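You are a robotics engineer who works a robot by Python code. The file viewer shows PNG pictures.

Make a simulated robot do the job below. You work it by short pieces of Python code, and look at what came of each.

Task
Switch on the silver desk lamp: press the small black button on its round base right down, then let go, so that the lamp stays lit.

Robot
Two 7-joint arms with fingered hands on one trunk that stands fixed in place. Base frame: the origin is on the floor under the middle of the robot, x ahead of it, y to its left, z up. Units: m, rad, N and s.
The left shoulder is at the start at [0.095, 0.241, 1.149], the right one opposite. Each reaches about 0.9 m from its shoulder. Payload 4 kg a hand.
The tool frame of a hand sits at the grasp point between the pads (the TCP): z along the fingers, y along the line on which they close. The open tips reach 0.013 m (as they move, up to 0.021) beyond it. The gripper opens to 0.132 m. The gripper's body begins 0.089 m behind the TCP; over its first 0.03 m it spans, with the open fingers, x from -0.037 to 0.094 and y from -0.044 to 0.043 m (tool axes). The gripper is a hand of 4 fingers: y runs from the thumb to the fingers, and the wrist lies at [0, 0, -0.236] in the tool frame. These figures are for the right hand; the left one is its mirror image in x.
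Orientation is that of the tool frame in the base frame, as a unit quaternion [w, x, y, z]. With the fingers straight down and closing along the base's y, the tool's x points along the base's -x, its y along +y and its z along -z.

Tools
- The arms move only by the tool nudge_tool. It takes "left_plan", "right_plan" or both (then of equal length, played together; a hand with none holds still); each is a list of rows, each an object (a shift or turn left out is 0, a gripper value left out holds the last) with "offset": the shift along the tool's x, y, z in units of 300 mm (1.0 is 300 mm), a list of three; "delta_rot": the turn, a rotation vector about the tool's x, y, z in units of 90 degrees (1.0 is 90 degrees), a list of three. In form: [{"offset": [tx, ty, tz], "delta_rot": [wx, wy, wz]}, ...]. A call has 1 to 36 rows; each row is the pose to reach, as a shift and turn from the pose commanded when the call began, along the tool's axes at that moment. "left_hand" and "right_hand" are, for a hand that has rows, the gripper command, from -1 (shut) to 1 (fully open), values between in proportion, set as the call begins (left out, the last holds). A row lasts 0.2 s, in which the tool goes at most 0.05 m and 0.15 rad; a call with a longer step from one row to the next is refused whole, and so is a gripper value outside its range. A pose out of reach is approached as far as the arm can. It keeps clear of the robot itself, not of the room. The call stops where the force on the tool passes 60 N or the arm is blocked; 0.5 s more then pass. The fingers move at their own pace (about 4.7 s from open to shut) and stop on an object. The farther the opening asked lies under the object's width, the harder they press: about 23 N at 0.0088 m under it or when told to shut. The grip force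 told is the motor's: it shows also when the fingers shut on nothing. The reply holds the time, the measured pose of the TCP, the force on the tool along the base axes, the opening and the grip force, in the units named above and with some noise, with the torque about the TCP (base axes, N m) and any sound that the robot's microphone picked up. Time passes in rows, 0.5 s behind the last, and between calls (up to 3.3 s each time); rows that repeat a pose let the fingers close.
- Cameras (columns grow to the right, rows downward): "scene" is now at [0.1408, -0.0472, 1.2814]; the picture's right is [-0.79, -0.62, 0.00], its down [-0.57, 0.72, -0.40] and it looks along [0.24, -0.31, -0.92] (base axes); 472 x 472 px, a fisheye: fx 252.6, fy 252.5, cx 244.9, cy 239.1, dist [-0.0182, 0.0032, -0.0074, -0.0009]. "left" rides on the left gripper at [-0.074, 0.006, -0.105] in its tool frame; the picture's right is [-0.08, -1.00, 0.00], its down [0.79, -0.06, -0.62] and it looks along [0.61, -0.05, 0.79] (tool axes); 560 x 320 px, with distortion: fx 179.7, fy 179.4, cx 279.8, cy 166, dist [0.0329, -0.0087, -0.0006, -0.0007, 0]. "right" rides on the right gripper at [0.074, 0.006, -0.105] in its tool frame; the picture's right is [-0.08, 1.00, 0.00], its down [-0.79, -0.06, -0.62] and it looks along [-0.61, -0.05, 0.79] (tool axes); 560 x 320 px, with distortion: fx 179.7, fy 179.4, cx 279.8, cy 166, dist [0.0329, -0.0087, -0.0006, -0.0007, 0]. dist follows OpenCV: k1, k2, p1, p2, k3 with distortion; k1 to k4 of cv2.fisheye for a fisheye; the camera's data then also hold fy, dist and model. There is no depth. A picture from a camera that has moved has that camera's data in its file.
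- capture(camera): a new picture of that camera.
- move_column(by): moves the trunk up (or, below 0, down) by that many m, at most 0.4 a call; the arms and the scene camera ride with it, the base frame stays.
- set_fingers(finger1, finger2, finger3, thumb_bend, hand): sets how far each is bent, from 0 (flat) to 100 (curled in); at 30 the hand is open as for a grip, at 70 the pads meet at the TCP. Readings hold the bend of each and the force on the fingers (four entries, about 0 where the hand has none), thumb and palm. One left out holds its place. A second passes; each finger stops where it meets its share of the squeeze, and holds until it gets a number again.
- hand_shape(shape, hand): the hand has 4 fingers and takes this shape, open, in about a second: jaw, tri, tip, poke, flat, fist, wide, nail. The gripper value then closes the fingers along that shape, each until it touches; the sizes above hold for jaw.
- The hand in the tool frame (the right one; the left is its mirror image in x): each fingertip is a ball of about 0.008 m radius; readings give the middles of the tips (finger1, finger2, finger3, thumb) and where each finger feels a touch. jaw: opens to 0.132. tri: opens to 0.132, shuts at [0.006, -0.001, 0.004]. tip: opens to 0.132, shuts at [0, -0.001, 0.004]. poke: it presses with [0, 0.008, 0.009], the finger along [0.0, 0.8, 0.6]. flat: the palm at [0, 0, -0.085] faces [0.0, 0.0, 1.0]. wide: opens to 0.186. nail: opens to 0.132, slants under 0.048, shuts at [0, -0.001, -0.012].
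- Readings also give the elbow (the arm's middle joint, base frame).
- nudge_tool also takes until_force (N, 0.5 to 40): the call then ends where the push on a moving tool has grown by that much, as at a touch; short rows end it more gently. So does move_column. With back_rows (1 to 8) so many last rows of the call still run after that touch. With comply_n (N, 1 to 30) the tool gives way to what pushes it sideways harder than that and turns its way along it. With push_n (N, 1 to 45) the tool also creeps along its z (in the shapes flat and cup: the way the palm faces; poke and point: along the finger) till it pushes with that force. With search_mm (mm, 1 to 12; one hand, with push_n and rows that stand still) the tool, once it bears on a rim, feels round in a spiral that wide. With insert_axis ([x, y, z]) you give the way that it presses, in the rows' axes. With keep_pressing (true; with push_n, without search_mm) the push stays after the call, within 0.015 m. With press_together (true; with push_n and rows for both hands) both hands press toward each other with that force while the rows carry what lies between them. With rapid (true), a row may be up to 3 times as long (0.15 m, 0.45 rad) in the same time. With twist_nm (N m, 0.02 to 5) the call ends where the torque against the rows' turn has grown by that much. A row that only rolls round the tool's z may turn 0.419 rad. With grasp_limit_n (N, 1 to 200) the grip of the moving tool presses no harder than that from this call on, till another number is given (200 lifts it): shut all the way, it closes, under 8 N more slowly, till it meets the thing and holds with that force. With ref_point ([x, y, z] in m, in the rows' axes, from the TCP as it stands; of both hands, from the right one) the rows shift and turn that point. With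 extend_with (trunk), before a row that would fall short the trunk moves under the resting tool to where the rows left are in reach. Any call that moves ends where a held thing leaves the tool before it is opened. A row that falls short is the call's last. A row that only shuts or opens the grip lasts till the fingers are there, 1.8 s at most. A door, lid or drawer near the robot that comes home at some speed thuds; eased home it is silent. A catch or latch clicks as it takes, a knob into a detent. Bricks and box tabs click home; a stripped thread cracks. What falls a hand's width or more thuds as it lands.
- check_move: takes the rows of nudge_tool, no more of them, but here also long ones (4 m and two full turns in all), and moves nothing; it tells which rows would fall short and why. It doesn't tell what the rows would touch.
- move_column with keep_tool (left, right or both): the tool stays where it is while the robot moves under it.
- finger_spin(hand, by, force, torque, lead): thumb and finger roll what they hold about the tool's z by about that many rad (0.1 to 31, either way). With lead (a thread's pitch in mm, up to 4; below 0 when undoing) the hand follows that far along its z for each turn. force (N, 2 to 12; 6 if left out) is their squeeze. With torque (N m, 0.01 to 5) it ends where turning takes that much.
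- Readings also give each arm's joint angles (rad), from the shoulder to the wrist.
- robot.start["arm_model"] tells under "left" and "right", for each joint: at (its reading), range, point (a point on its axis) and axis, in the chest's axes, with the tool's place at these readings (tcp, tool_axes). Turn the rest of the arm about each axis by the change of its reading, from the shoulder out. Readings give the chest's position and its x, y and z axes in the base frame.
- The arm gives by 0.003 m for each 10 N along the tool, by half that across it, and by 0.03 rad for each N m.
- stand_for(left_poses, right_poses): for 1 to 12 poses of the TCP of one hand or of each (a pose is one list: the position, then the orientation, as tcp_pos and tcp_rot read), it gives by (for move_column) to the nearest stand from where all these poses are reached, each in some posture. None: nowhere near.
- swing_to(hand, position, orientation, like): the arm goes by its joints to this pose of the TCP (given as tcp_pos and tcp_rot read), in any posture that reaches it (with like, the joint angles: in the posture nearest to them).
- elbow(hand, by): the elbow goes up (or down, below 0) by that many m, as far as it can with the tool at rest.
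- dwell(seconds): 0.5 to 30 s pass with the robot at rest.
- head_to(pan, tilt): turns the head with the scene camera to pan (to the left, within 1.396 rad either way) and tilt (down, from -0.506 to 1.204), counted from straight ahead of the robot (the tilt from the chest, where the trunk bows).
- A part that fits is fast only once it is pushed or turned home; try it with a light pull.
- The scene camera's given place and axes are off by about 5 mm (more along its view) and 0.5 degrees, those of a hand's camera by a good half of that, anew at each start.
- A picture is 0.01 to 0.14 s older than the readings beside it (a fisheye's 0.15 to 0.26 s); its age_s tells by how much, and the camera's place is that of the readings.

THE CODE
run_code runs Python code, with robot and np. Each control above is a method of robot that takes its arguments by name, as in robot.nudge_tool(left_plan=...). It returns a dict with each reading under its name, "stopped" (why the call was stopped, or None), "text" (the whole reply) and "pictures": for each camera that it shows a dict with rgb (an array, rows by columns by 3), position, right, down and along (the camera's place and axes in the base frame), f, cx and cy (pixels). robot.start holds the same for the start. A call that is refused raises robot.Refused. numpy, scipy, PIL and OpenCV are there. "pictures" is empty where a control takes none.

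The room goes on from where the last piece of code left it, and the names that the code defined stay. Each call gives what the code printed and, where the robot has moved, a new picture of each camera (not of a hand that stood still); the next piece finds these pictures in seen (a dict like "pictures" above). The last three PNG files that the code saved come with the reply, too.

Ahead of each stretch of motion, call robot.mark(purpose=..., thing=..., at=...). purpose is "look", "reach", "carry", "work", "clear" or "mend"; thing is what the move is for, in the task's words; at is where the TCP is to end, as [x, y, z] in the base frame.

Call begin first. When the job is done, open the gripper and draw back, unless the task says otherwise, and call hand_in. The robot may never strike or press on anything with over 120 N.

Request:
begin()

```text
The code runs in /workdir/runs/start0.
t: 0.0
left_tcp_pos: [0.5312, -0.0018, 1.0082]
left_tcp_rot: [0.0, 0.0, 1.0, 0.0]
left_contact_force: [-0.3, -0.3, 0.5]
left_ft_torque: [-0.03, 0.02, 0.0]
left_opening: 0.132
left_grip_force: 0.1
left_shape: jaw
left_bend: [30.0, 30.0, 30.0, 30.0]
left_finger forces: [0.1, 0.0, 0.0, 0.0, 0.0, 0.0]
left_fingertips: [[-0.0233, 0.074, 0.005], [0.0002, 0.0738, 0.0048], [0.0231, 0.0743, 0.0052], [0.0, -0.076, 0.0045]]
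left_joint angles: [2.313, 0.171, 1.114, 1.578, 2.154, 1.272, -0.386]
left_elbow: [0.3887, 0.2717, 1.3211]
right_tcp_pos: [0.4951, -0.4262, 1.0197]
right_tcp_rot: [0.0, -0.001, 1.0, 0.0]
right_contact_force: [0.2, -0.1, -0.3]
right_ft_torque: [-0.03, -0.01, -0.01]
right_opening: 0.1318
right_grip_force: 0.0
right_shape: jaw
right_bend: [30.0, 30.0, 30.0, 30.0]
right_finger forces: [0.1, 0.0, 0.0, 0.1, 0.0, 0.0]
right_fingertips: [[0.023, 0.0736, 0.0052], [0.0003, 0.0743, 0.0056], [-0.0237, 0.0743, 0.0054], [0.0009, -0.0743, 0.0043]]
right_joint angles: [2.95, 0.391, -0.227, 1.819, 2.793, 0.892, 1.431]
right_elbow: [0.237, -0.3756, 1.4319]
trunk travel left (down, up): [-0.163, 0.188]
chest position: [0.0754, 0.0, 1.1524]
chest axes: [[0.9848, 0.0004, -0.1738], [-0.0004, 1.0, 0.0], [0.1738, 0.0001, 0.9848]]
head pan, tilt: [-0.908, 1.164]
at 0 s; pictures: scene, right, left
```

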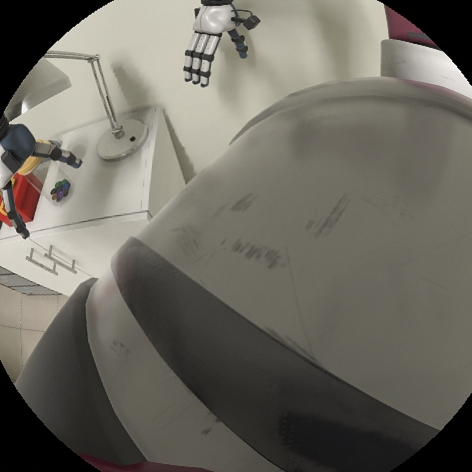

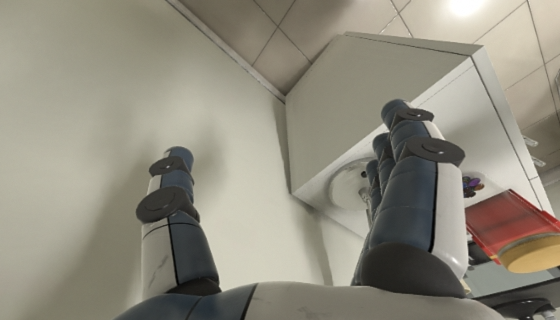

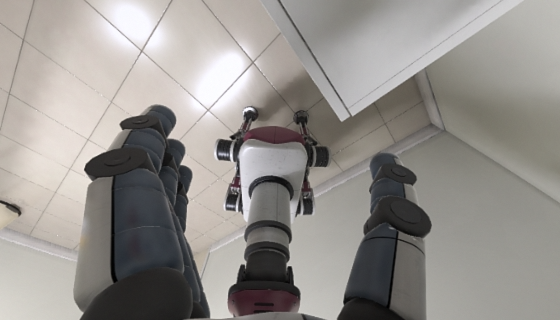

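```python
from PIL import Image
import cv2
s=robot.start
print(s.keys())
for k,p in s['pictures'].items():
    print(k,{a:b for a,b in p.items() if a!='rgb'})
print(s['arm_model'])
im=Image.fromarray(s['pictures']['scene']['rgb'])
im.crop((0,20,220,280)).resize((1100,1300),Image.LANCZOS).save('a.png')
Image.fromarray(s['pictures']['right']['rgb']).resize((1400,800),Image.LANCZOS).save('b.png')
```

```text
dict_keys(['stopped', 'text', 't', 'left_tcp_pos', 'left_tcp_rot', 'left_contact_force', 'left_ft_torque', 'left_opening', 'left_grip_force', 'left_shape', 'left_bend', 'left_finger forces', 'left_fingertips', 'left_joint angles', 'left_elbow', 'right_tcp_pos', 'right_tcp_rot', 'right_contact_force', 'right_ft_torque', 'right_opening', 'right_grip_force', 'right_shape', 'right_bend', 'right_finger forces', 'right_fingertips', 'right_joint angles', 'right_elbow', 'trunk travel left (down, up)', 'chest position', 'chest axes', 'head pan, tilt', 'pictures', 'arm_model'])
scene {'position': array([ 0.1408, -0.0472,  1.2814]), 'right': array([-0.7881, -0.6156,  0.    ]), 'down': array([-0.5654,  0.7238, -0.3955]), 'along': array([ 0.2434, -0.3116, -0.9185]), 'f': 252.6, 'cx': 244.9, 'cy': 239.1, 'fy': 252.5, 'dist': array([-0.0182,  0.0032, -0.0074, -0.0009]), 'model': 'fisheye', 'age_s': 0.254}
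right {'position': array([ 0.421 , -0.4201,  1.1244]), 'right': array([0.0765, 0.9971, 0.    ]), 'down': array([ 0.785 , -0.0603,  0.6166]), 'along': array([ 0.6148, -0.0471, -0.7873]), 'f': 179.7, 'cx': 279.8, 'cy': 166.0, 'fy': 179.4, 'dist': array([ 0.0329, -0.0087, -0.0006, -0.0007,  0.    ]), 'model': 'radial', 'age_s': 0.045}
left {'position': array([0.6053, 0.0051, 1.1134]), 'right': array([ 7.890e-02, -9.969e-01, -3.000e-04]), 'down': array([-0.7842, -0.0622,  0.6174]), 'along': array([-0.6155, -0.0485, -0.7866]), 'f': 179.7, 'cx': 279.8, 'cy': 166.0, 'fy': 179.4, 'dist': array([ 0.0329, -0.0087, -0.0006, -0.0007,  0.    ]), 'model': 'radial', 'age_s': 0.051}
{'left': {'at': [2.31204, 0.17157, 1.11352, 1.57725, 2.15391, 1.27252, -0.38589], 'range': [[-1.15192, 2.96706], [-0.40143, 2.56563], [-2.56563, 2.56563], [0.03491, 2.51327], [-2.86234, 2.86234], [-2.00713, 2.00713], [-3.00197, 3.00197]], 'point': [[0.02, 0.1702, 0.0], [0.02, 0.2412, 0.0], [0.0948, 0.2588, 0.0685], [0.2819, 0.2729, 0.2216], [0.3454, 0.1882, 0.2188], [0.4329, -0.0025, 0.17], [0.4425, -0.0025, 0.1159]], 'axis': [[0.0, -1.0, 0.0], [-0.6752, 0.0, 0.7376], [-0.7268, -0.1708, -0.6653], [0.5502, 0.4351, -0.7127], [-0.4066, 0.8851, 0.2265], [0.9118, 0.3774, 0.1617], [-0.1746, -0.0001, 0.9846]], 'slides': [False, False, False, False, False, False, False], 'tcp': [0.4742, -0.0025, -0.0627], 'tool_axes': [[-0.9846, -0.0011, -0.1746], [-0.0011, 1.0, -0.0001], [0.1746, 0.0001, -0.9846]]}, 'right': {'at': [2.94926, 0.3913, -0.22637, 1.81916, 2.79183, 0.89169, 1.43152], 'range': [[-1.15192, 2.96706], [-0.40143, 2.56563], [-2.56563, 2.56563], [0.03491, 2.51327], [-2.86234, 2.86234], [-2.00713, 2.00713], [-3.00197, 3.00197]], 'point': [[0.02, -0.1702, 0.0], [0.02, -0.2412, 0.0], [0.0382, -0.2805, 0.0934], [0.1092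, -0.3784, 0.3032], [0.2095, -0.4021, 0.2787], [0.3964, -0.4252, 0.1743], [0.406, -0.4252, 0.1201]], 'axis': [[0.0, -1.0, 0.0], [0.9816, 0.0, -0.1911], [0.1767, -0.3814, 0.9074], [0.2913, 0.9008, 0.322], [0.8679, -0.1074, -0.485], [0.1359, 0.9904, 0.0239], [0.1733, 0.0, -0.9849]], 'slides': [False, False, False, False, False, False, False], 'tcp': [0.4374, -0.4252, -0.0585], 'tool_axes': [[-0.9849, -0.0008, -0.1733], [-0.0008, 1.0, -0.0002], [0.1733, 0.0, -0.9849]]}}
at 0 s; pictures: a.png, b.png
```

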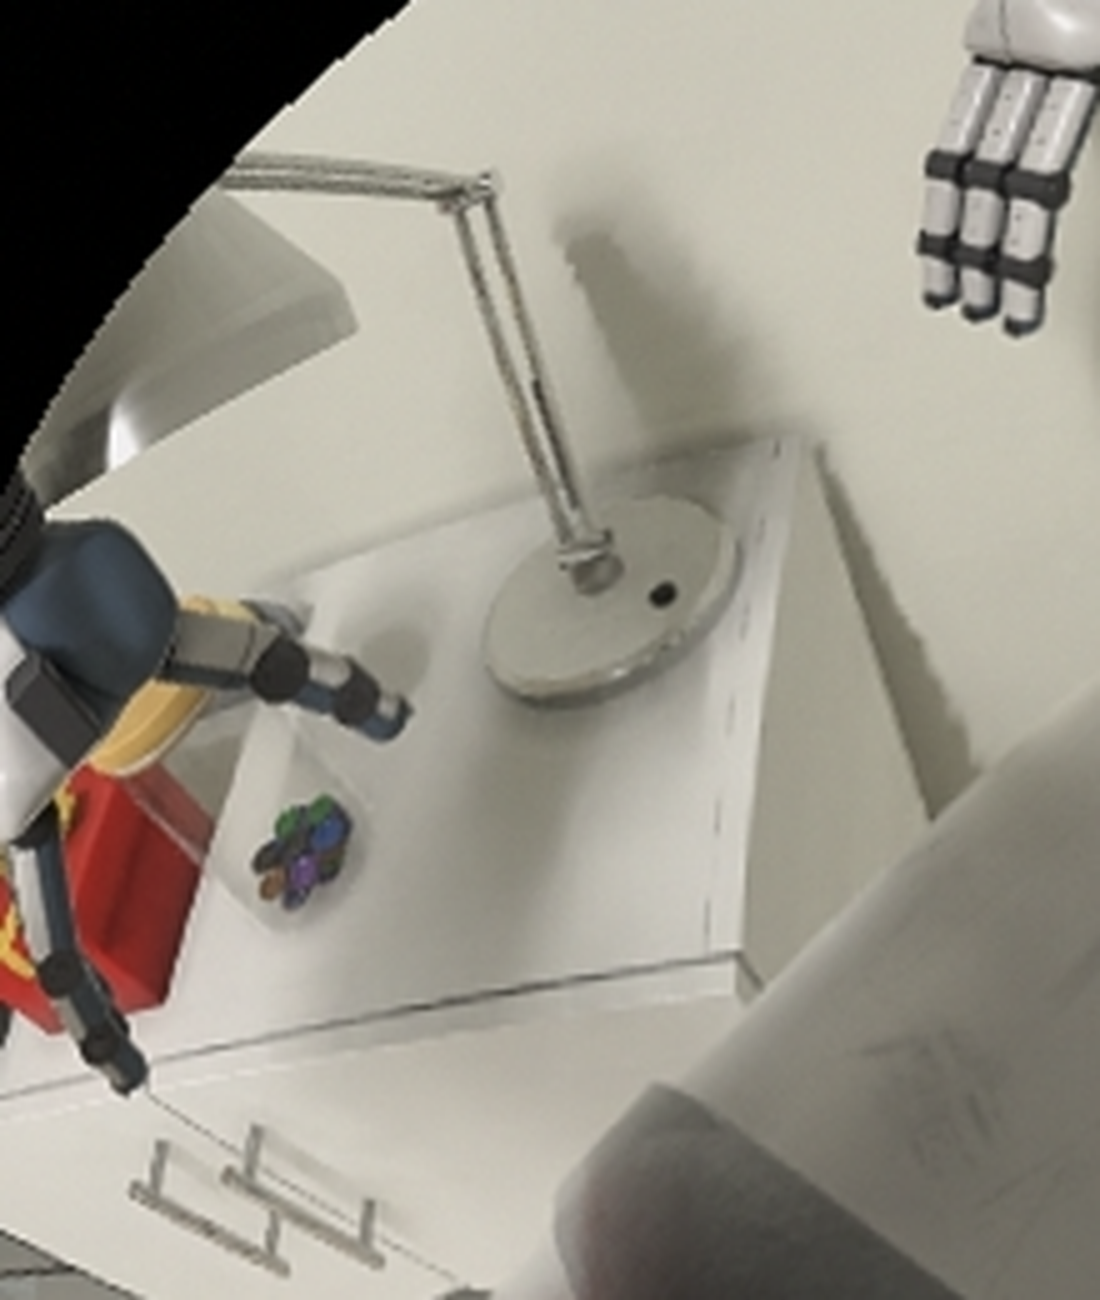

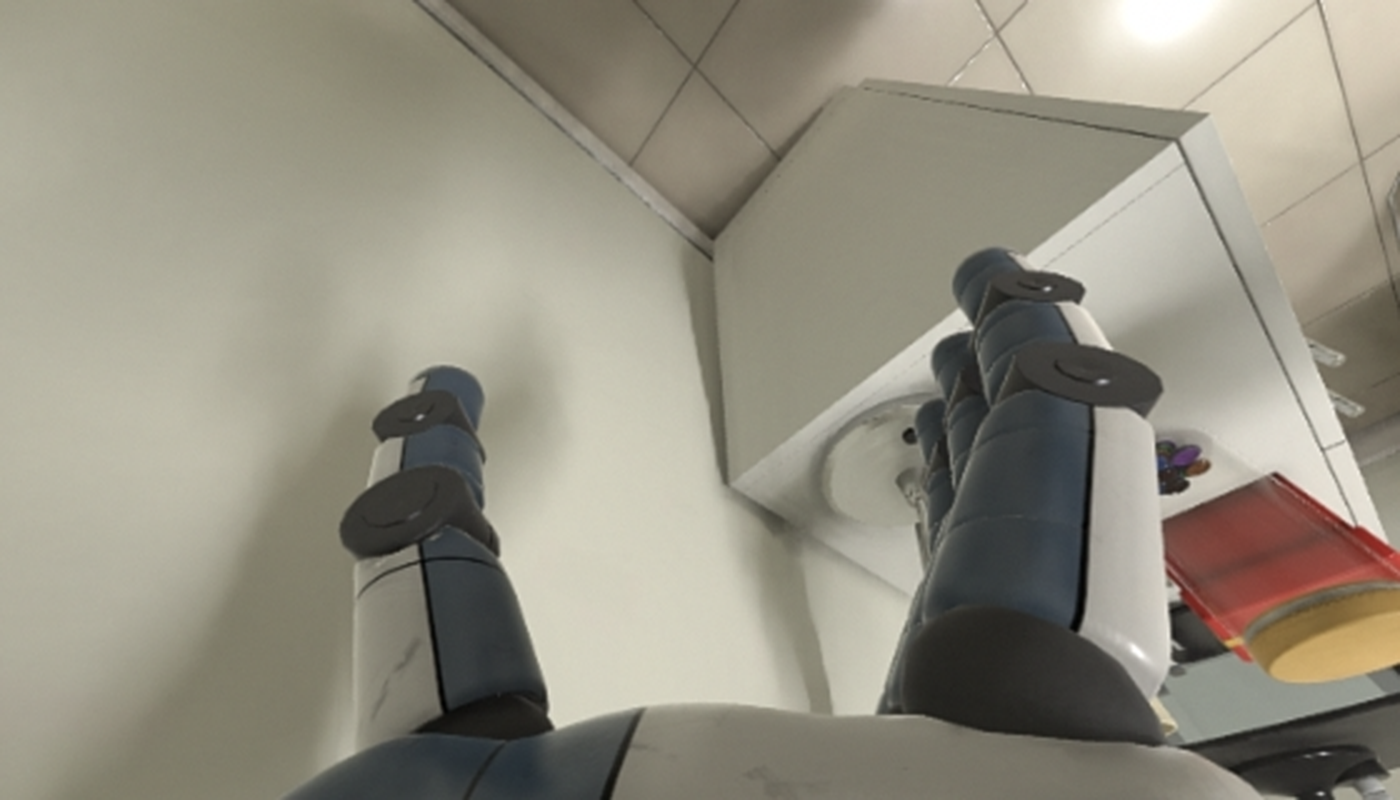

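```python
def ray(p,u,v):
    K=np.array([[p['f'],0,p['cx']],[0,p.get('fy',p['f']),p['cy']],[0,0,1.]])
    pt=np.array([[[u,v]]],float)
    if p.get('model')=='fisheye':
        n=cv2.fisheye.undistortPoints(pt,K,np.array(p['dist'],float).reshape(4,1))[0,0]
    else:
        n=cv2.undistortPoints(pt,K,np.array(p['dist'],float))[0,0]
    d=n[0]*np.array(p['right'])+n[1]*np.array(p['down'])+np.array(p['along'])
    return np.array(p['position']),d/np.linalg.norm(d)
def proj(p,X):
    X=np.atleast_2d(X).astype(float)-p['position']
    c=np.stack([X@p['right'],X@p['down'],X@p['along']],1)
    K=np.array([[p['f'],0,p['cx']],[0,p.get('fy',p['f']),p['cy']],[0,0,1.]])
    if p.get('model')=='fisheye':
        return cv2.fisheye.projectPoints(c[None],np.zeros(3),np.zeros(3),K,np.array(p['dist'],float).reshape(4,1))[0][0]
    return cv2.projectPoints(c,np.zeros(3),np.zeros(3),K,np.array(p['dist'],float))[0][:,0]
def tri(rs):
    A=np.zeros((3,3));b=np.zeros(3)
    for o,d in rs:
        M=np.eye(3)-np.outer(d,d);A+=M;b+=M@o
    X=np.linalg.solve(A,b)
    return X,[float(np.linalg.norm(np.cross(X-o,d))) for o,d in rs]
def onz(r,z):
    o,d=r;return o+d*(z-o[2])/d[2]
S0=s['pictures']['scene'];R0=s['pictures']['right'];L0=s['pictures']['left']
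def sa(x,y):return ray(S0,x/5-.5,20+y/5-.5)
def rb(x,y):return ray(R0,x/2.5-.5,y/2.5-.5)
np.set_printoptions(precision=4,suppress=True)
print('button',tri([sa(663,594),rb(909,436)]))
print('front corner',tri([sa(738,951),rb(1177,140)]))
print('back corner',tri([sa(805,436),rb(729,485)]))
print('beads',tri([sa(303,872),rb(1184,456)]))
print('stem',tri([sa(597,570),rb(908,482)]))
```

```text
button (array([ 0.7025, -0.2524,  0.8189]), [0.004944555993682828, 0.004944555993682762])
front corner (array([ 0.4881, -0.1306,  0.8001]), [0.00479599166717822, 0.004795991667178204])
back corner (array([ 0.7796, -0.4163,  0.7935]), [0.003612995865273768, 0.003612995865273475])
beads (array([0.7494, 0.0045, 0.8165]), [0.005552847669139255, 0.005552847669139318])
stem (array([ 0.7621, -0.2418,  0.8203]), [0.005346297288933162, 0.005346297288933089])
at 0 s; pictures: none, as the robot has not moved
```

```python
robot.mark(purpose="look",thing="silver desk lamp",at=[0.4951,-0.4262,1.0197])
r=robot.head_to(pan=-0.3,tilt=0.35)
print(r['text'])
S1=robot.capture(camera='scene')['pictures']['scene']
print({a:b for a,b in S1.items() if a!='rgb'})
Image.fromarray(S1['rgb']).resize((1416,1416),Image.LANCZOS).save('a.png')
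print(proj(S1,[0.7025,-0.2524,0.8189]))
```

```text
t: 1.5
left_tcp_pos: [0.5311, -0.0018, 1.0082]
left_tcp_rot: [0.0, 0.0, 1.0, 0.0]
left_contact_force: [0.2, 0.6, 0.5]
left_ft_torque: [0.0, 0.03, 0.02]
left_opening: 0.132
left_grip_force: 0.1
left_shape: jaw
left_bend: [30.0, 30.0, 30.0, 30.0]
left_finger forces: [0.0, 0.1, 0.1, 0.0, 0.0, 0.0]
left_fingertips: [[-0.0233, 0.074, 0.005], [0.0002, 0.0738, 0.0048], [0.0231, 0.0743, 0.0052], [0.0, -0.076, 0.0045]]
left_joint angles: [2.313, 0.173, 1.114, 1.578, 2.154, 1.272, -0.386]
left_elbow: [0.3887, 0.2717, 1.3211]
right_tcp_pos: [0.4949, -0.4264, 1.0196]
right_tcp_rot: [0.0, -0.001, 1.0, 0.0]
right_contact_force: [0.5, 0.1, -0.3]
right_ft_torque: [-0.03, 0.0, 0.01]
right_opening: 0.1318
right_grip_force: 0.0
right_shape: jaw
right_bend: [30.0, 30.0, 30.0, 30.0]
right_finger forces: [0.0, 0.0, 0.1, 0.0, 0.0, 0.0]
right_fingertips: [[0.023, 0.0736, 0.0052], [0.0003, 0.0743, 0.0056], [-0.0237, 0.0743, 0.0054], [0.0009, -0.0743, 0.0043]]
right_joint angles: [2.95, 0.391, -0.227, 1.819, 2.793, 0.892, 1.431]
right_elbow: [0.2354, -0.3796, 1.4314]
trunk travel left (down, up): [-0.163, 0.188]
chest position: [0.0754, 0.0, 1.1524]
chest axes: [[0.9848, 0.0, -0.1738], [0.0, 1.0, 0.0], [0.1738, 0.0, 0.9848]]
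head pan, tilt: [-0.302, 0.353]
{'position': array([ 0.196 , -0.0287,  1.3486]), 'right': array([-0.2977, -0.9547,  0.    ]), 'down': array([-0.3295,  0.1027, -0.9385]), 'along': array([ 0.896 , -0.2794, -0.3452]), 'f': 252.6, 'cx': 244.9, 'cy': 239.1, 'fy': 252.5, 'dist': array([-0.0182,  0.0032, -0.0074, -0.0009]), 'model': 'fisheye', 'age_s': 0.232}
[[266.1537 343.0764]]
at 2 s; pictures: scene, a.png
```

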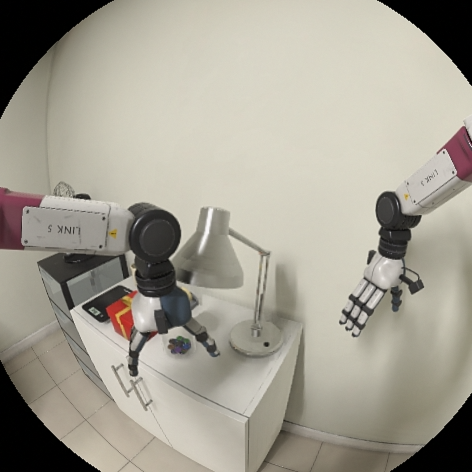

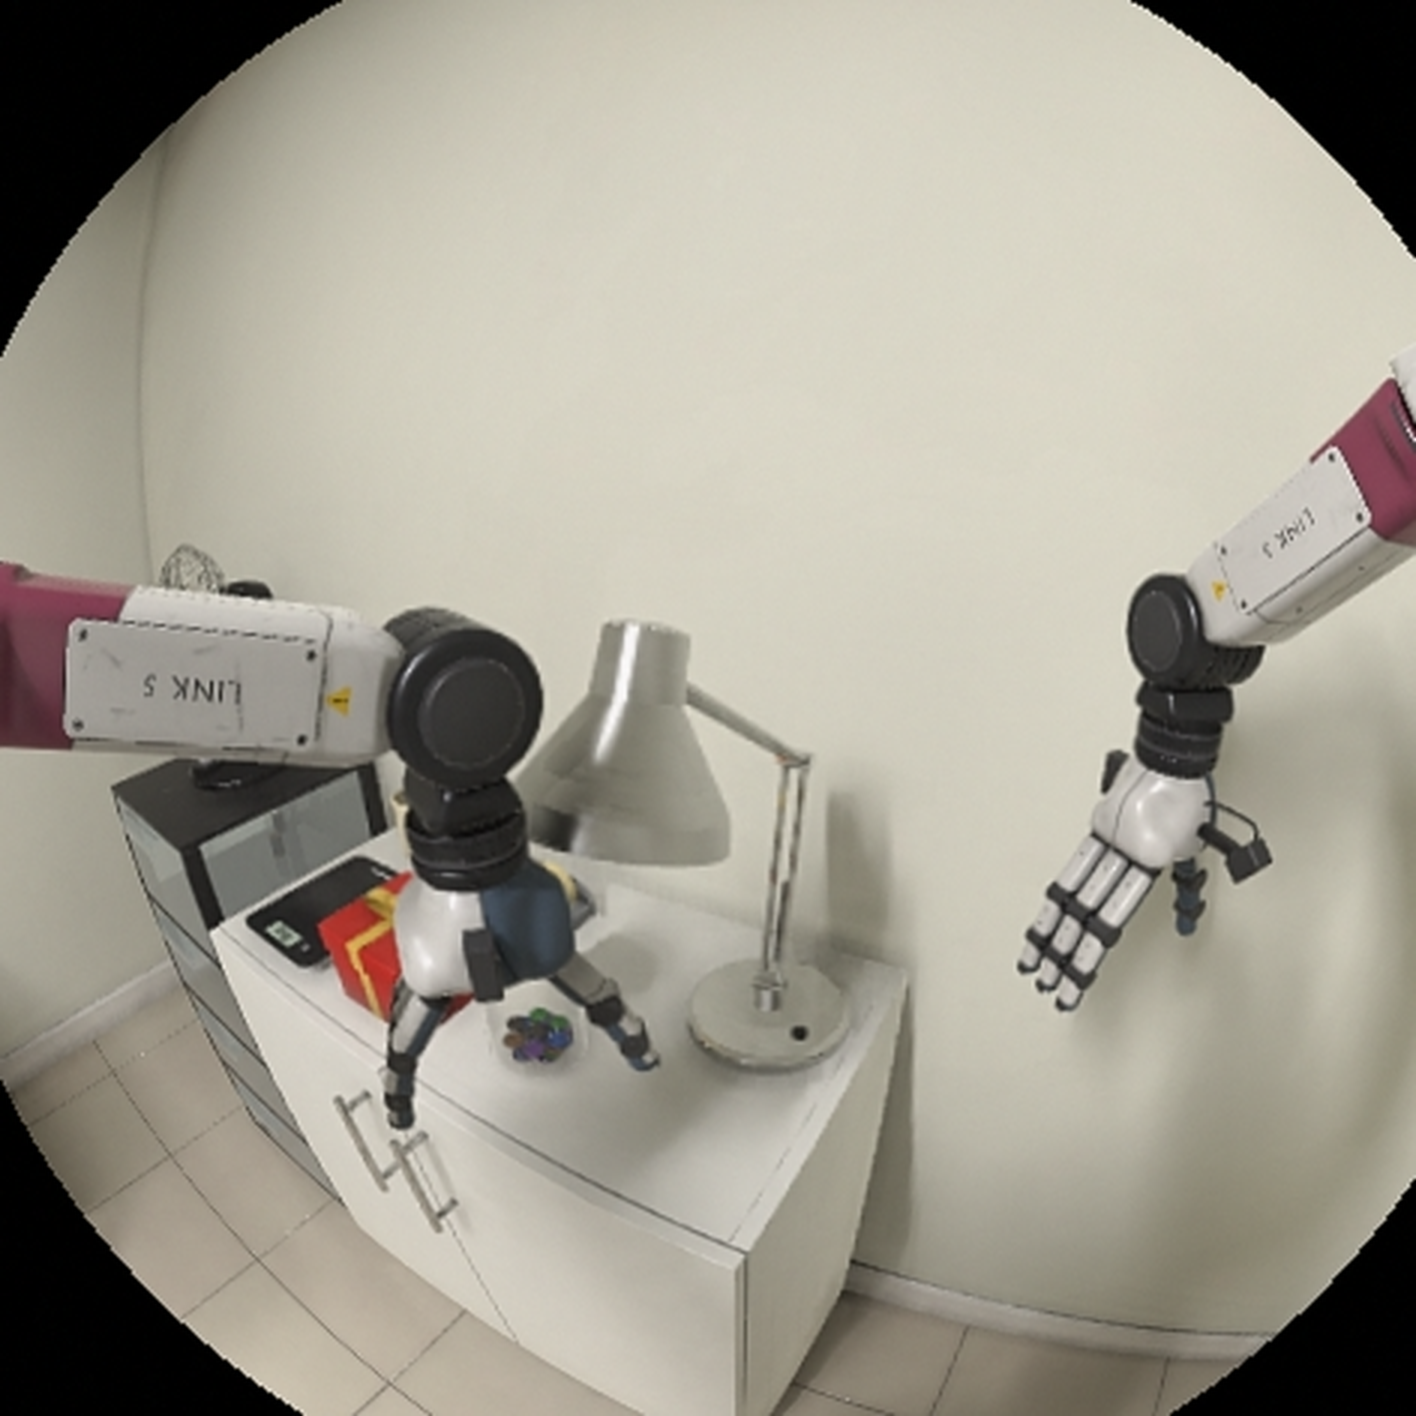

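```python
def s1(x,y):return ray(S1,x/3-.5,y/3-.5)
print('button',tri([sa(663,594),rb(909,436),s1(799,1032)]))
print('lamp elbow',tri([sa(487,182),s1(806,759)]))
print('stem top',tri([sa(585,550),s1(768,978)]))
for z in (1.0,1.05,1.1,1.15,1.2):
    print(z,'elbow',onz(s1(806,759),z),onz(sa(487,182),z),'rim',onz(s1(730,850),z),onz(sa(357,325),z))
print('wall floor',onz(s1(850,1290),0),onz(s1(1240,1362),0),onz(rb(712,237),0),onz(rb(440,0),0))
for p in [(688,1010),(850,1012),(770,1062),(770,958)]:print(onz(s1(*p),0.815))
Image.fromarray(S1['rgb']).crop((170,190,320,380)).resize((1050,1330),Image.LANCZOS).save('a.png')
```

```text
button (array([ 0.7028, -0.252 ,  0.8181]), [0.005273690156777552, 0.004655300892550285, 0.0009364571575762236])
lamp elbow (array([ 0.7564, -0.2679,  1.0885]), [0.0006275438991813371, 0.0006275438991813473])
stem top (array([ 0.7627, -0.2392,  0.8446]), [0.00024194666479894066, 0.00024194666479889976])
1.0 elbow [ 0.9466 -0.3482  1.    ] [ 1.0398 -0.3704  1.    ] rim [ 0.7713 -0.2022  1.    ] [ 0.9278 -0.2184  1.    ]
1.05 elbow [ 0.8389 -0.3024  1.05  ] [ 0.8801 -0.3129  1.05  ] rim [ 0.6888 -0.1773  1.05  ] [ 0.788  -0.1879  1.05  ]
1.1 elbow [ 0.7313 -0.2565  1.1   ] [ 0.7204 -0.2555  1.1   ] rim [ 0.6062 -0.1524  1.1   ] [ 0.6481 -0.1575  1.1   ]
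1.15 elbow [ 0.6236 -0.2107  1.15  ] [ 0.5606 -0.1981  1.15  ] rim [ 0.5237 -0.1275  1.15  ] [ 0.5083 -0.1271  1.15  ]
1.2 elbow [ 0.516  -0.1649  1.2   ] [ 0.4009 -0.1407  1.2   ] rim [ 0.4412 -0.1026  1.2   ] [ 0.3685 -0.0967  1.2   ]
wall floor [ 0.7566 -0.4207  0.    ] [ 0.1878 -0.9859  0.    ] [ 0.7529 -0.4181  0.    ] [ 0.3067 -0.8845  0.    ]
[ 0.7704 -0.1561  0.815 ]
[ 0.7152 -0.3128  0.815 ]
[ 0.6739 -0.2112  0.815 ]
[ 0.8291 -0.2658  0.815 ]
at 2 s; pictures: a.png
```

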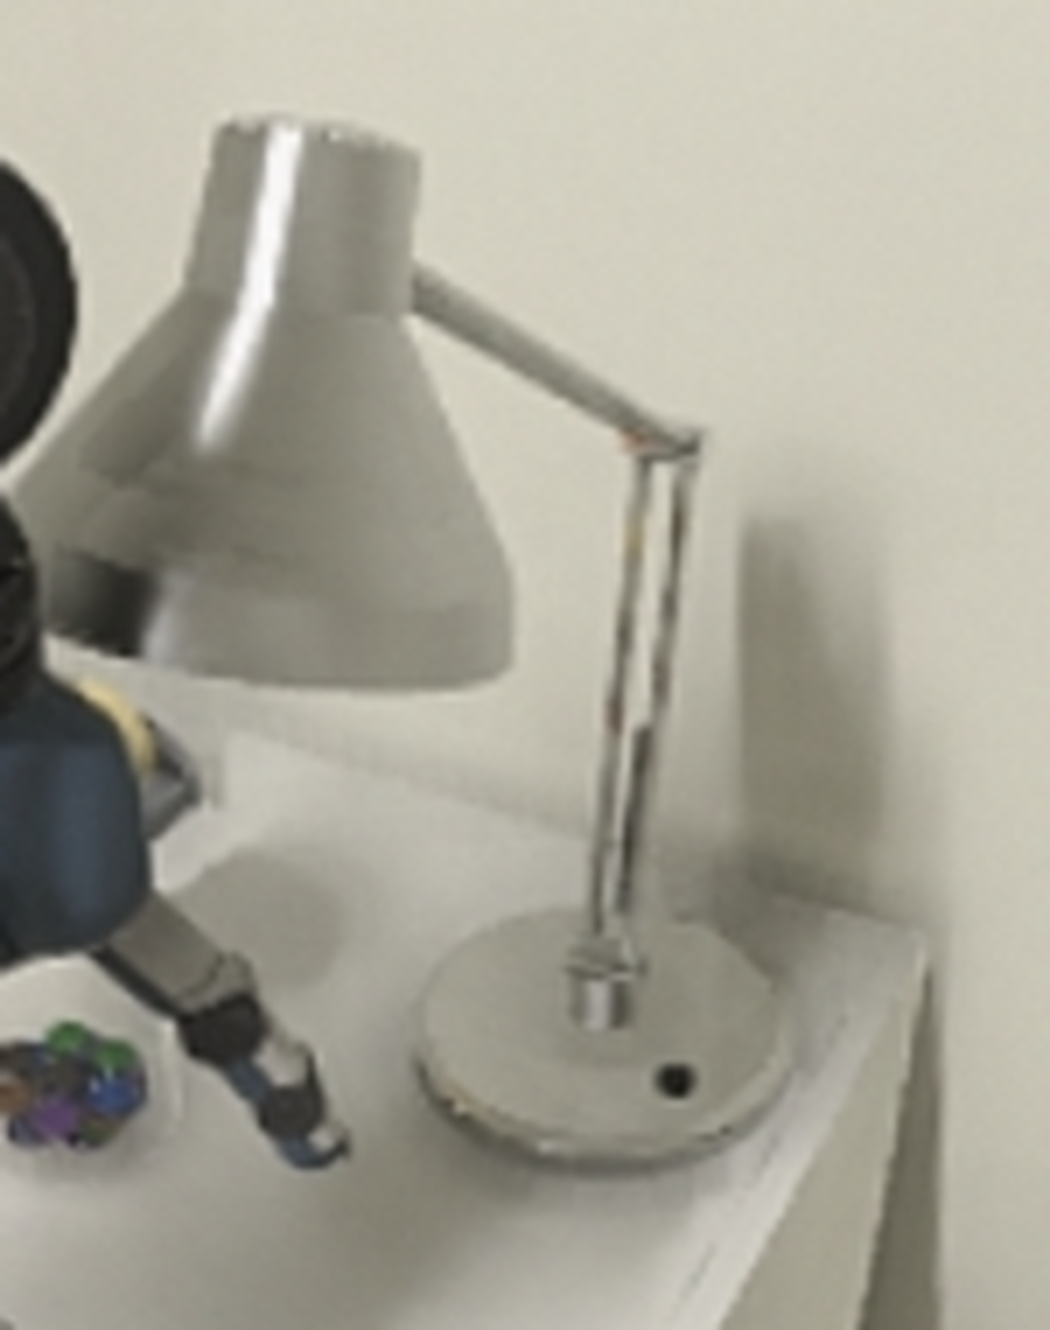

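```python
robot.mark(purpose="reach",thing="small black button on the lamp's base",at=[0.69,-0.255,0.87])
r=robot.hand_shape(shape='poke',hand='right')
def show(r):
    print('\n'.join(l for l in r['text'].split('\n') if not l.startswith('left')))
show(r)
S2=robot.capture(camera='scene')['pictures']['scene']
R2=robot.capture(camera='right')['pictures']['right']
Image.fromarray(S2['rgb']).crop((320,180,460,360)).resize((980,1260),Image.LANCZOS).save('a.png')
Image.fromarray(R2['rgb']).resize((1400,800),Image.LANCZOS).save('b.png')
```

```text
t: 3.1
right_tcp_pos: [0.4949, -0.4264, 1.0197]
right_tcp_rot: [0.0, -0.001, 1.0, 0.0]
right_contact_force: [-0.3, 0.2, -0.2]
right_ft_torque: [0.0, 0.01, -0.03]
right_opening: 0.0
right_grip_force: 0.0
right_shape: poke
right_bend: [81.0, 78.0, 81.0, 89.0]
right_finger forces: [0.0, 0.1, 0.0, 0.1, 0.0, 0.0]
right_fingertips: [[0.0231, 0.0084, -0.0318], [0.0002, 0.0119, -0.0291], [-0.0233, 0.0093, -0.0326], [0.0002, 0.0008, 0.0021]]
right_joint angles: [2.95, 0.391, -0.227, 1.819, 2.793, 0.892, 1.431]
right_elbow: [0.2354, -0.3796, 1.4314]
trunk travel left (down, up): [-0.163, 0.188]
chest position: [0.0754, 0.0, 1.1524]
chest axes: [[0.9848, 0.0, -0.1738], [0.0, 1.0, 0.0], [0.1738, 0.0, 0.9848]]
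head pan, tilt: [-0.302, 0.353]
at 3 s; pictures: scene, right, a.png, b.png
```

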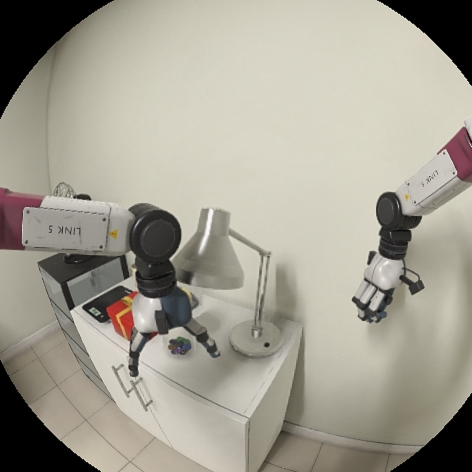

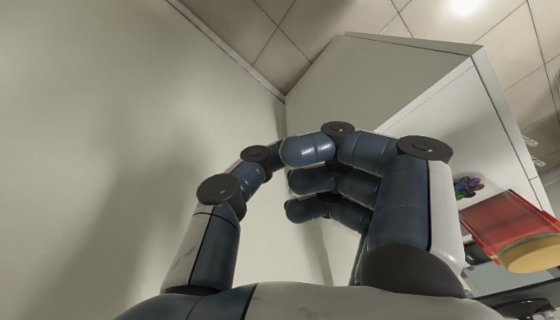

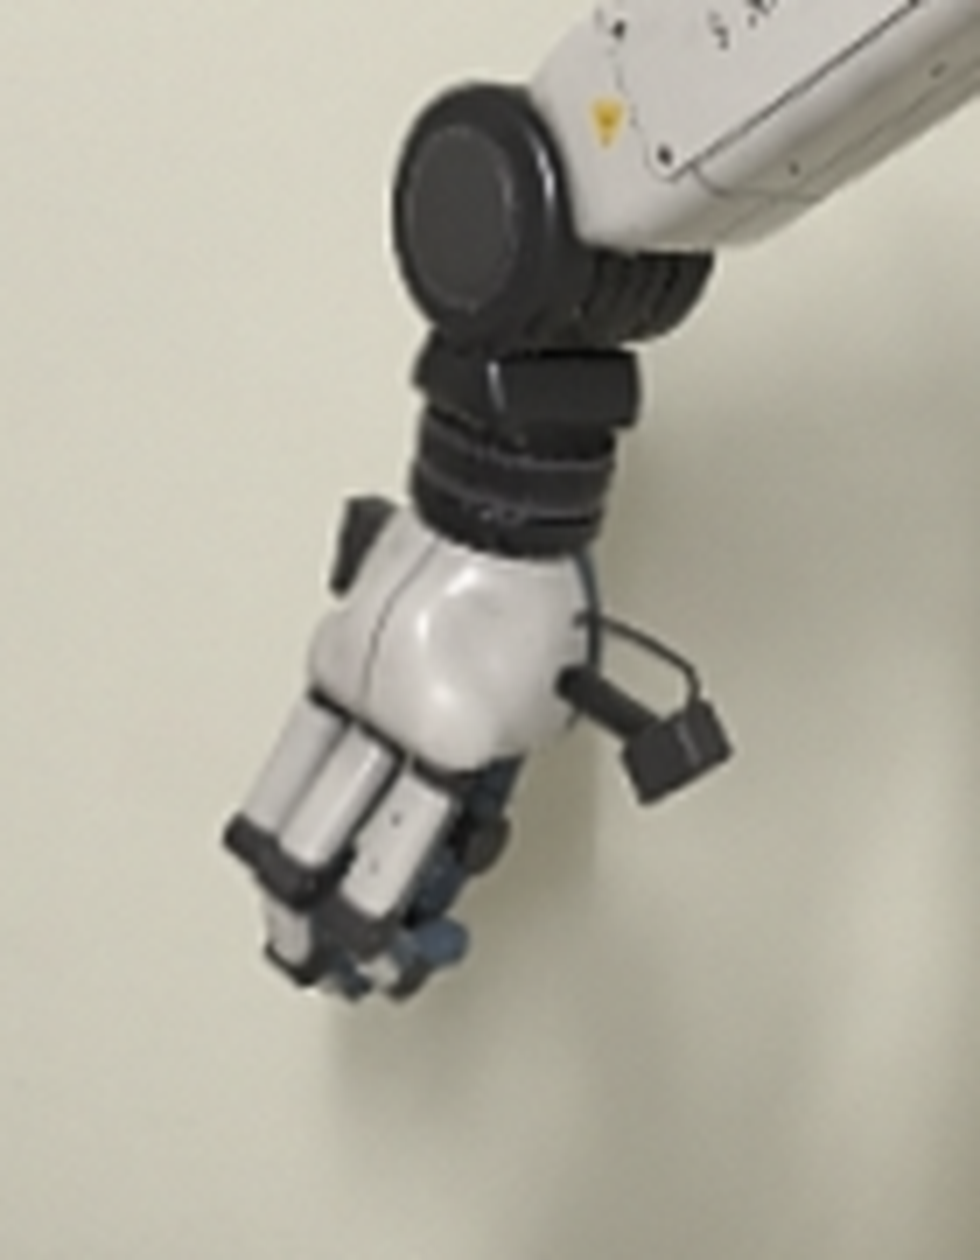

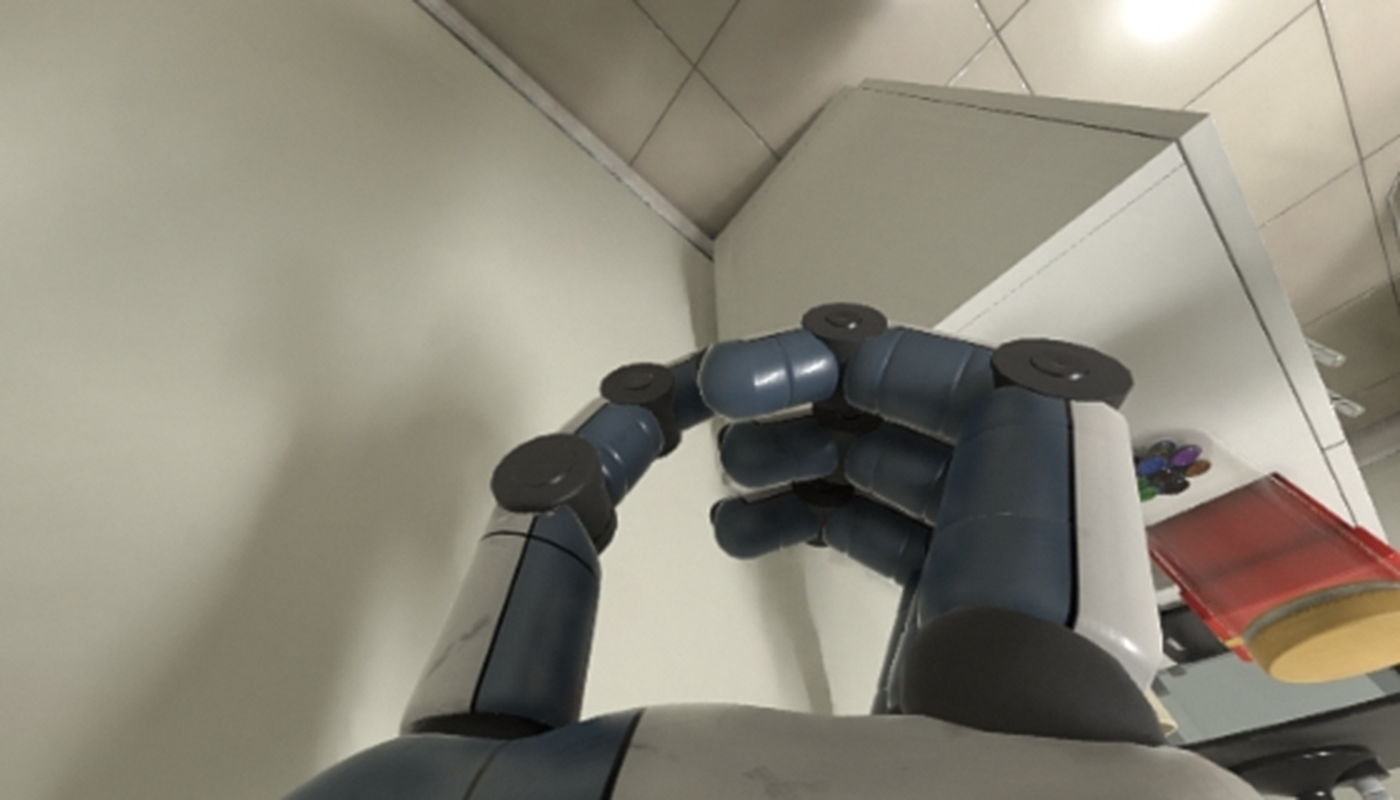

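```python
from scipy.spatial.transform import Rotation as Ro
def Rq(q):return Ro.from_quat([q[1],q[2],q[3],q[0]]).as_matrix()
P=np.array(r['right_tcp_pos']);Rm=Rq(r['right_tcp_rot'])
def toolpt(x,y,xt):
    o,d=ray(R2,x/2.5-.5,y/2.5-.5);o=Rm.T@(o-P);d=Rm.T@d
    return o+d*(xt-o[0])/d[0]
print('f1 dist joint',toolpt(843,321,.033),toolpt(803,321,.033),toolpt(843,303,.033))
print('f1 mid joint',toolpt(1060,366,.034),toolpt(993,366,.034))
print('thumb dist',toolpt(638,383,.011),toolpt(601,386,.011),'mid',toolpt(548,472,.012))
print('tips px',(proj(R2,P+np.array(r['right_fingertips'])@Rm.T)+.5)*2.5)
print('open tips px',(proj(R0,np.array(s['right_tcp_pos'])+np.array(s['right_fingertips'])@Rm.T)+.5)*2.5)
def orient(roll,a):
    yh=np.array([-np.sin(roll),np.cos(roll),0]);dn=np.array([0,0,-1.])
    z=np.cos(a)*dn-np.sin(a)*yh;y=np.cos(a)*yh+np.sin(a)*dn
    return np.stack([np.cross(y,z),y,z],1)
Rt=orient(np.radians(105),np.radians(18))
B=np.array([0.7028,-0.252,0.818])
print(Rt,'wrist',B+Rt@[0,0,-.245],'cam',B+Rt@[.094,0,-.115],'thumb base',B+Rt@[0,-.046,-.06])
def rows(P0,R0_,pts,Rs):
    return [{'offset':list(map(float,R0_.T@(p-P0)/.3)),'delta_rot':list(map(float,Ro.from_matrix(R0_.T@R).as_rotvec()/(np.pi/2)))} for p,R in zip(pts,Rs)]
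G=B+[-0.004,-0.001,0.055]
C=G+[-0.04,-0.025,0.07]
n=20
u=np.arange(1,n+1)/n;u=.3*u+.7*(3*u**2-2*u**3)
rv=Ro.from_matrix(Rm.T@Rt).as_rotvec()
pts=[(1-t)**2*P+2*t*(1-t)*C+t*t*G for t in u]
Rs=[Rm@Ro.from_rotvec(rv*min(1,t*1.12)).as_matrix() for t in u]
plan=rows(P,Rm,pts,Rs)
for p,R in list(zip(pts,Rs))[1::2]:print(p,'wrist',p+R@[0,0,-.236],'knuckle',p+R@[-.03,.068,-.04],'cam',p+R@[.094,0,-.105])
print(robot.check_move(right_plan=plan)['text'])
```

```text
f1 dist joint [ 0.033   0.0305 -0.0251] [ 0.033   0.0231 -0.0239] [ 0.033   0.0324 -0.0172]
f1 mid joint [ 0.034   0.0567 -0.0466] [ 0.034   0.0478 -0.0454]
thumb dist [ 0.011  -0.0149 -0.0084] [ 0.011  -0.0244 -0.0087] mid [ 0.012  -0.0294 -0.0403]
tips px [[731.8867 390.5816]
 [749.8091 463.489 ]
 [741.9912 538.8719]
 [701.9982 390.2059]]
open tips px [[982.9412 290.0248]
 [959.6996 365.9097]
 [938.9036 430.8305]
 [449.4702 400.0818]]
[[ 0.2588 -0.9187  0.2985]
 [-0.9659 -0.2462  0.08  ]
 [ 0.     -0.309  -0.9511]] wrist [ 0.6297 -0.2716  1.051 ] cam [ 0.6928 -0.352   0.9274] thumb base [ 0.7271 -0.2455  0.8893]
[ 0.5109 -0.412   1.0121] wrist [ 0.5069 -0.4093  1.2481] knuckle [ 0.5331 -0.3408  1.0517] cam [ 0.4156 -0.4204  1.1156]
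[ 0.5362 -0.3892  0.9994] wrist [ 0.5252 -0.3829  1.2351] knuckle [ 0.5451 -0.3146  1.0379] cam [ 0.4409 -0.4117  1.1007]
[ 0.5668 -0.362   0.9831] wrist [ 0.5458 -0.3529  1.218 ] knuckle [ 0.5576 -0.2864  1.0195] cam [ 0.4748 -0.4025  1.0819]
[ 0.5984 -0.3342  0.9644] wrist [ 0.5655 -0.3248  1.1979] knuckle [ 0.569  -0.2625  0.9978] cam [ 0.5153 -0.3941  1.0613]
[ 0.6278 -0.3089  0.9447] wrist [ 0.5827 -0.3023  1.1762] knuckle [ 0.5788 -0.2468  0.9741] cam [ 0.5593 -0.3862  1.0405]
[ 0.6529 -0.2879  0.9252] wrist [ 0.5968 -0.2875  1.1545] knuckle [ 0.5877 -0.2405  0.9504] cam [ 0.6031 -0.3782  1.0213]
[ 0.6723 -0.2722  0.9072] wrist [ 0.608  -0.2802  1.1341] knuckle [ 0.5963 -0.2422  0.9283] cam [ 0.6426 -0.3697  1.0045]
[ 0.686  -0.2618  0.8917] wrist [ 0.6165 -0.2785  1.1166] knuckle [ 0.6045 -0.2486  0.9095] cam [ 0.6746 -0.3612  0.991 ]
[ 0.6945 -0.2558  0.88  ] wrist [ 0.6241 -0.2747  1.1044] knuckle [ 0.6124 -0.2467  0.897 ] cam [ 0.6875 -0.355   0.9798]
[ 0.6988 -0.253   0.873 ] wrist [ 0.6284 -0.2719  1.0974] knuckle [ 0.6166 -0.244   0.89  ] cam [ 0.6918 -0.3522  0.9729]
every row is in reach
right fingertips at the last pose, as now bent (base frame): [[0.688, -0.279, 0.9], [0.68, -0.257, 0.896], [0.676, -0.235, 0.9], [0.699, -0.252, 0.87]]
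at 3 s; pictures: scene
```

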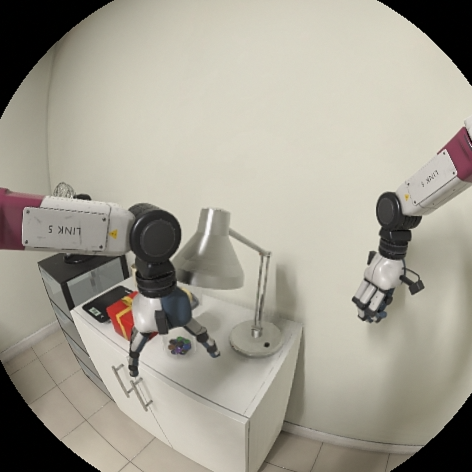

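```python
Rt=orient(np.radians(105),np.radians(20))
G=B+[-0.004,-0.001,0.05]
C=G+[-0.04,-0.025,0.07]
rv=Ro.from_matrix(Rm.T@Rt).as_rotvec()
pts=[(1-t)**2*P+2*t*(1-t)*C+t*t*G for t in u]
Rs=[Rm@Ro.from_rotvec(rv*min(1,t*1.08)).as_matrix() for t in u]
robot.mark(purpose="reach",thing="small black button on the lamp's base",at=list(map(float,G)))
r=robot.nudge_tool(right_plan=rows(P,Rm,pts,Rs))
show(r)
S3=robot.capture(camera='scene')['pictures']['scene']
c=robot.capture(camera='right');R3=c['pictures']['right']
Image.fromarray(S3['rgb']).crop((190,200,340,380)).resize((1050,1260),Image.LANCZOS).save('a.png')
Image.fromarray(R3['rgb']).resize((1400,800),Image.LANCZOS).save('b.png')
print((proj(R3,B)+.5)*2.5)
```

```text
t: 7.5
right_tcp_pos: [0.6991, -0.2528, 0.8661]
right_tcp_rot: [-0.137, 0.782, -0.599, 0.104]
right_contact_force: [-0.1, -0.4, 0.1]
right_ft_torque: [0.03, 0.02, 0.01]
right_opening: 0.0
right_grip_force: 0.1
right_shape: poke
right_bend: [81.0, 80.0, 81.0, 34.0]
right_finger forces: [0.0, 0.0, 0.1, 0.0, 0.0, 0.1]
right_fingertips: [[0.0226, 0.0116, -0.0331], [0.0, 0.0122, -0.0329], [-0.0231, 0.0116, -0.0337], [0.0006, 0.0002, 0.0043]]
right_joint angles: [2.213, 0.489, 0.55, 1.466, 2.028, 0.593, 0.401]
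right_elbow: [0.3827, -0.3896, 1.2673]
right joints allow a turn about the tool's z of: [3.142, -3.491]
trunk travel left (down, up): [-0.163, 0.188]
chest position: [0.0754, -0.0001, 1.1525]
chest axes: [[0.9848, 0.0, -0.1736], [0.0, 1.0, 0.0001], [0.1736, -0.0001, 0.9848]]
head pan, tilt: [-0.302, 0.353]
[[733.8777 317.8451]]
at 8 s; pictures: scene, right, a.png, b.png
```

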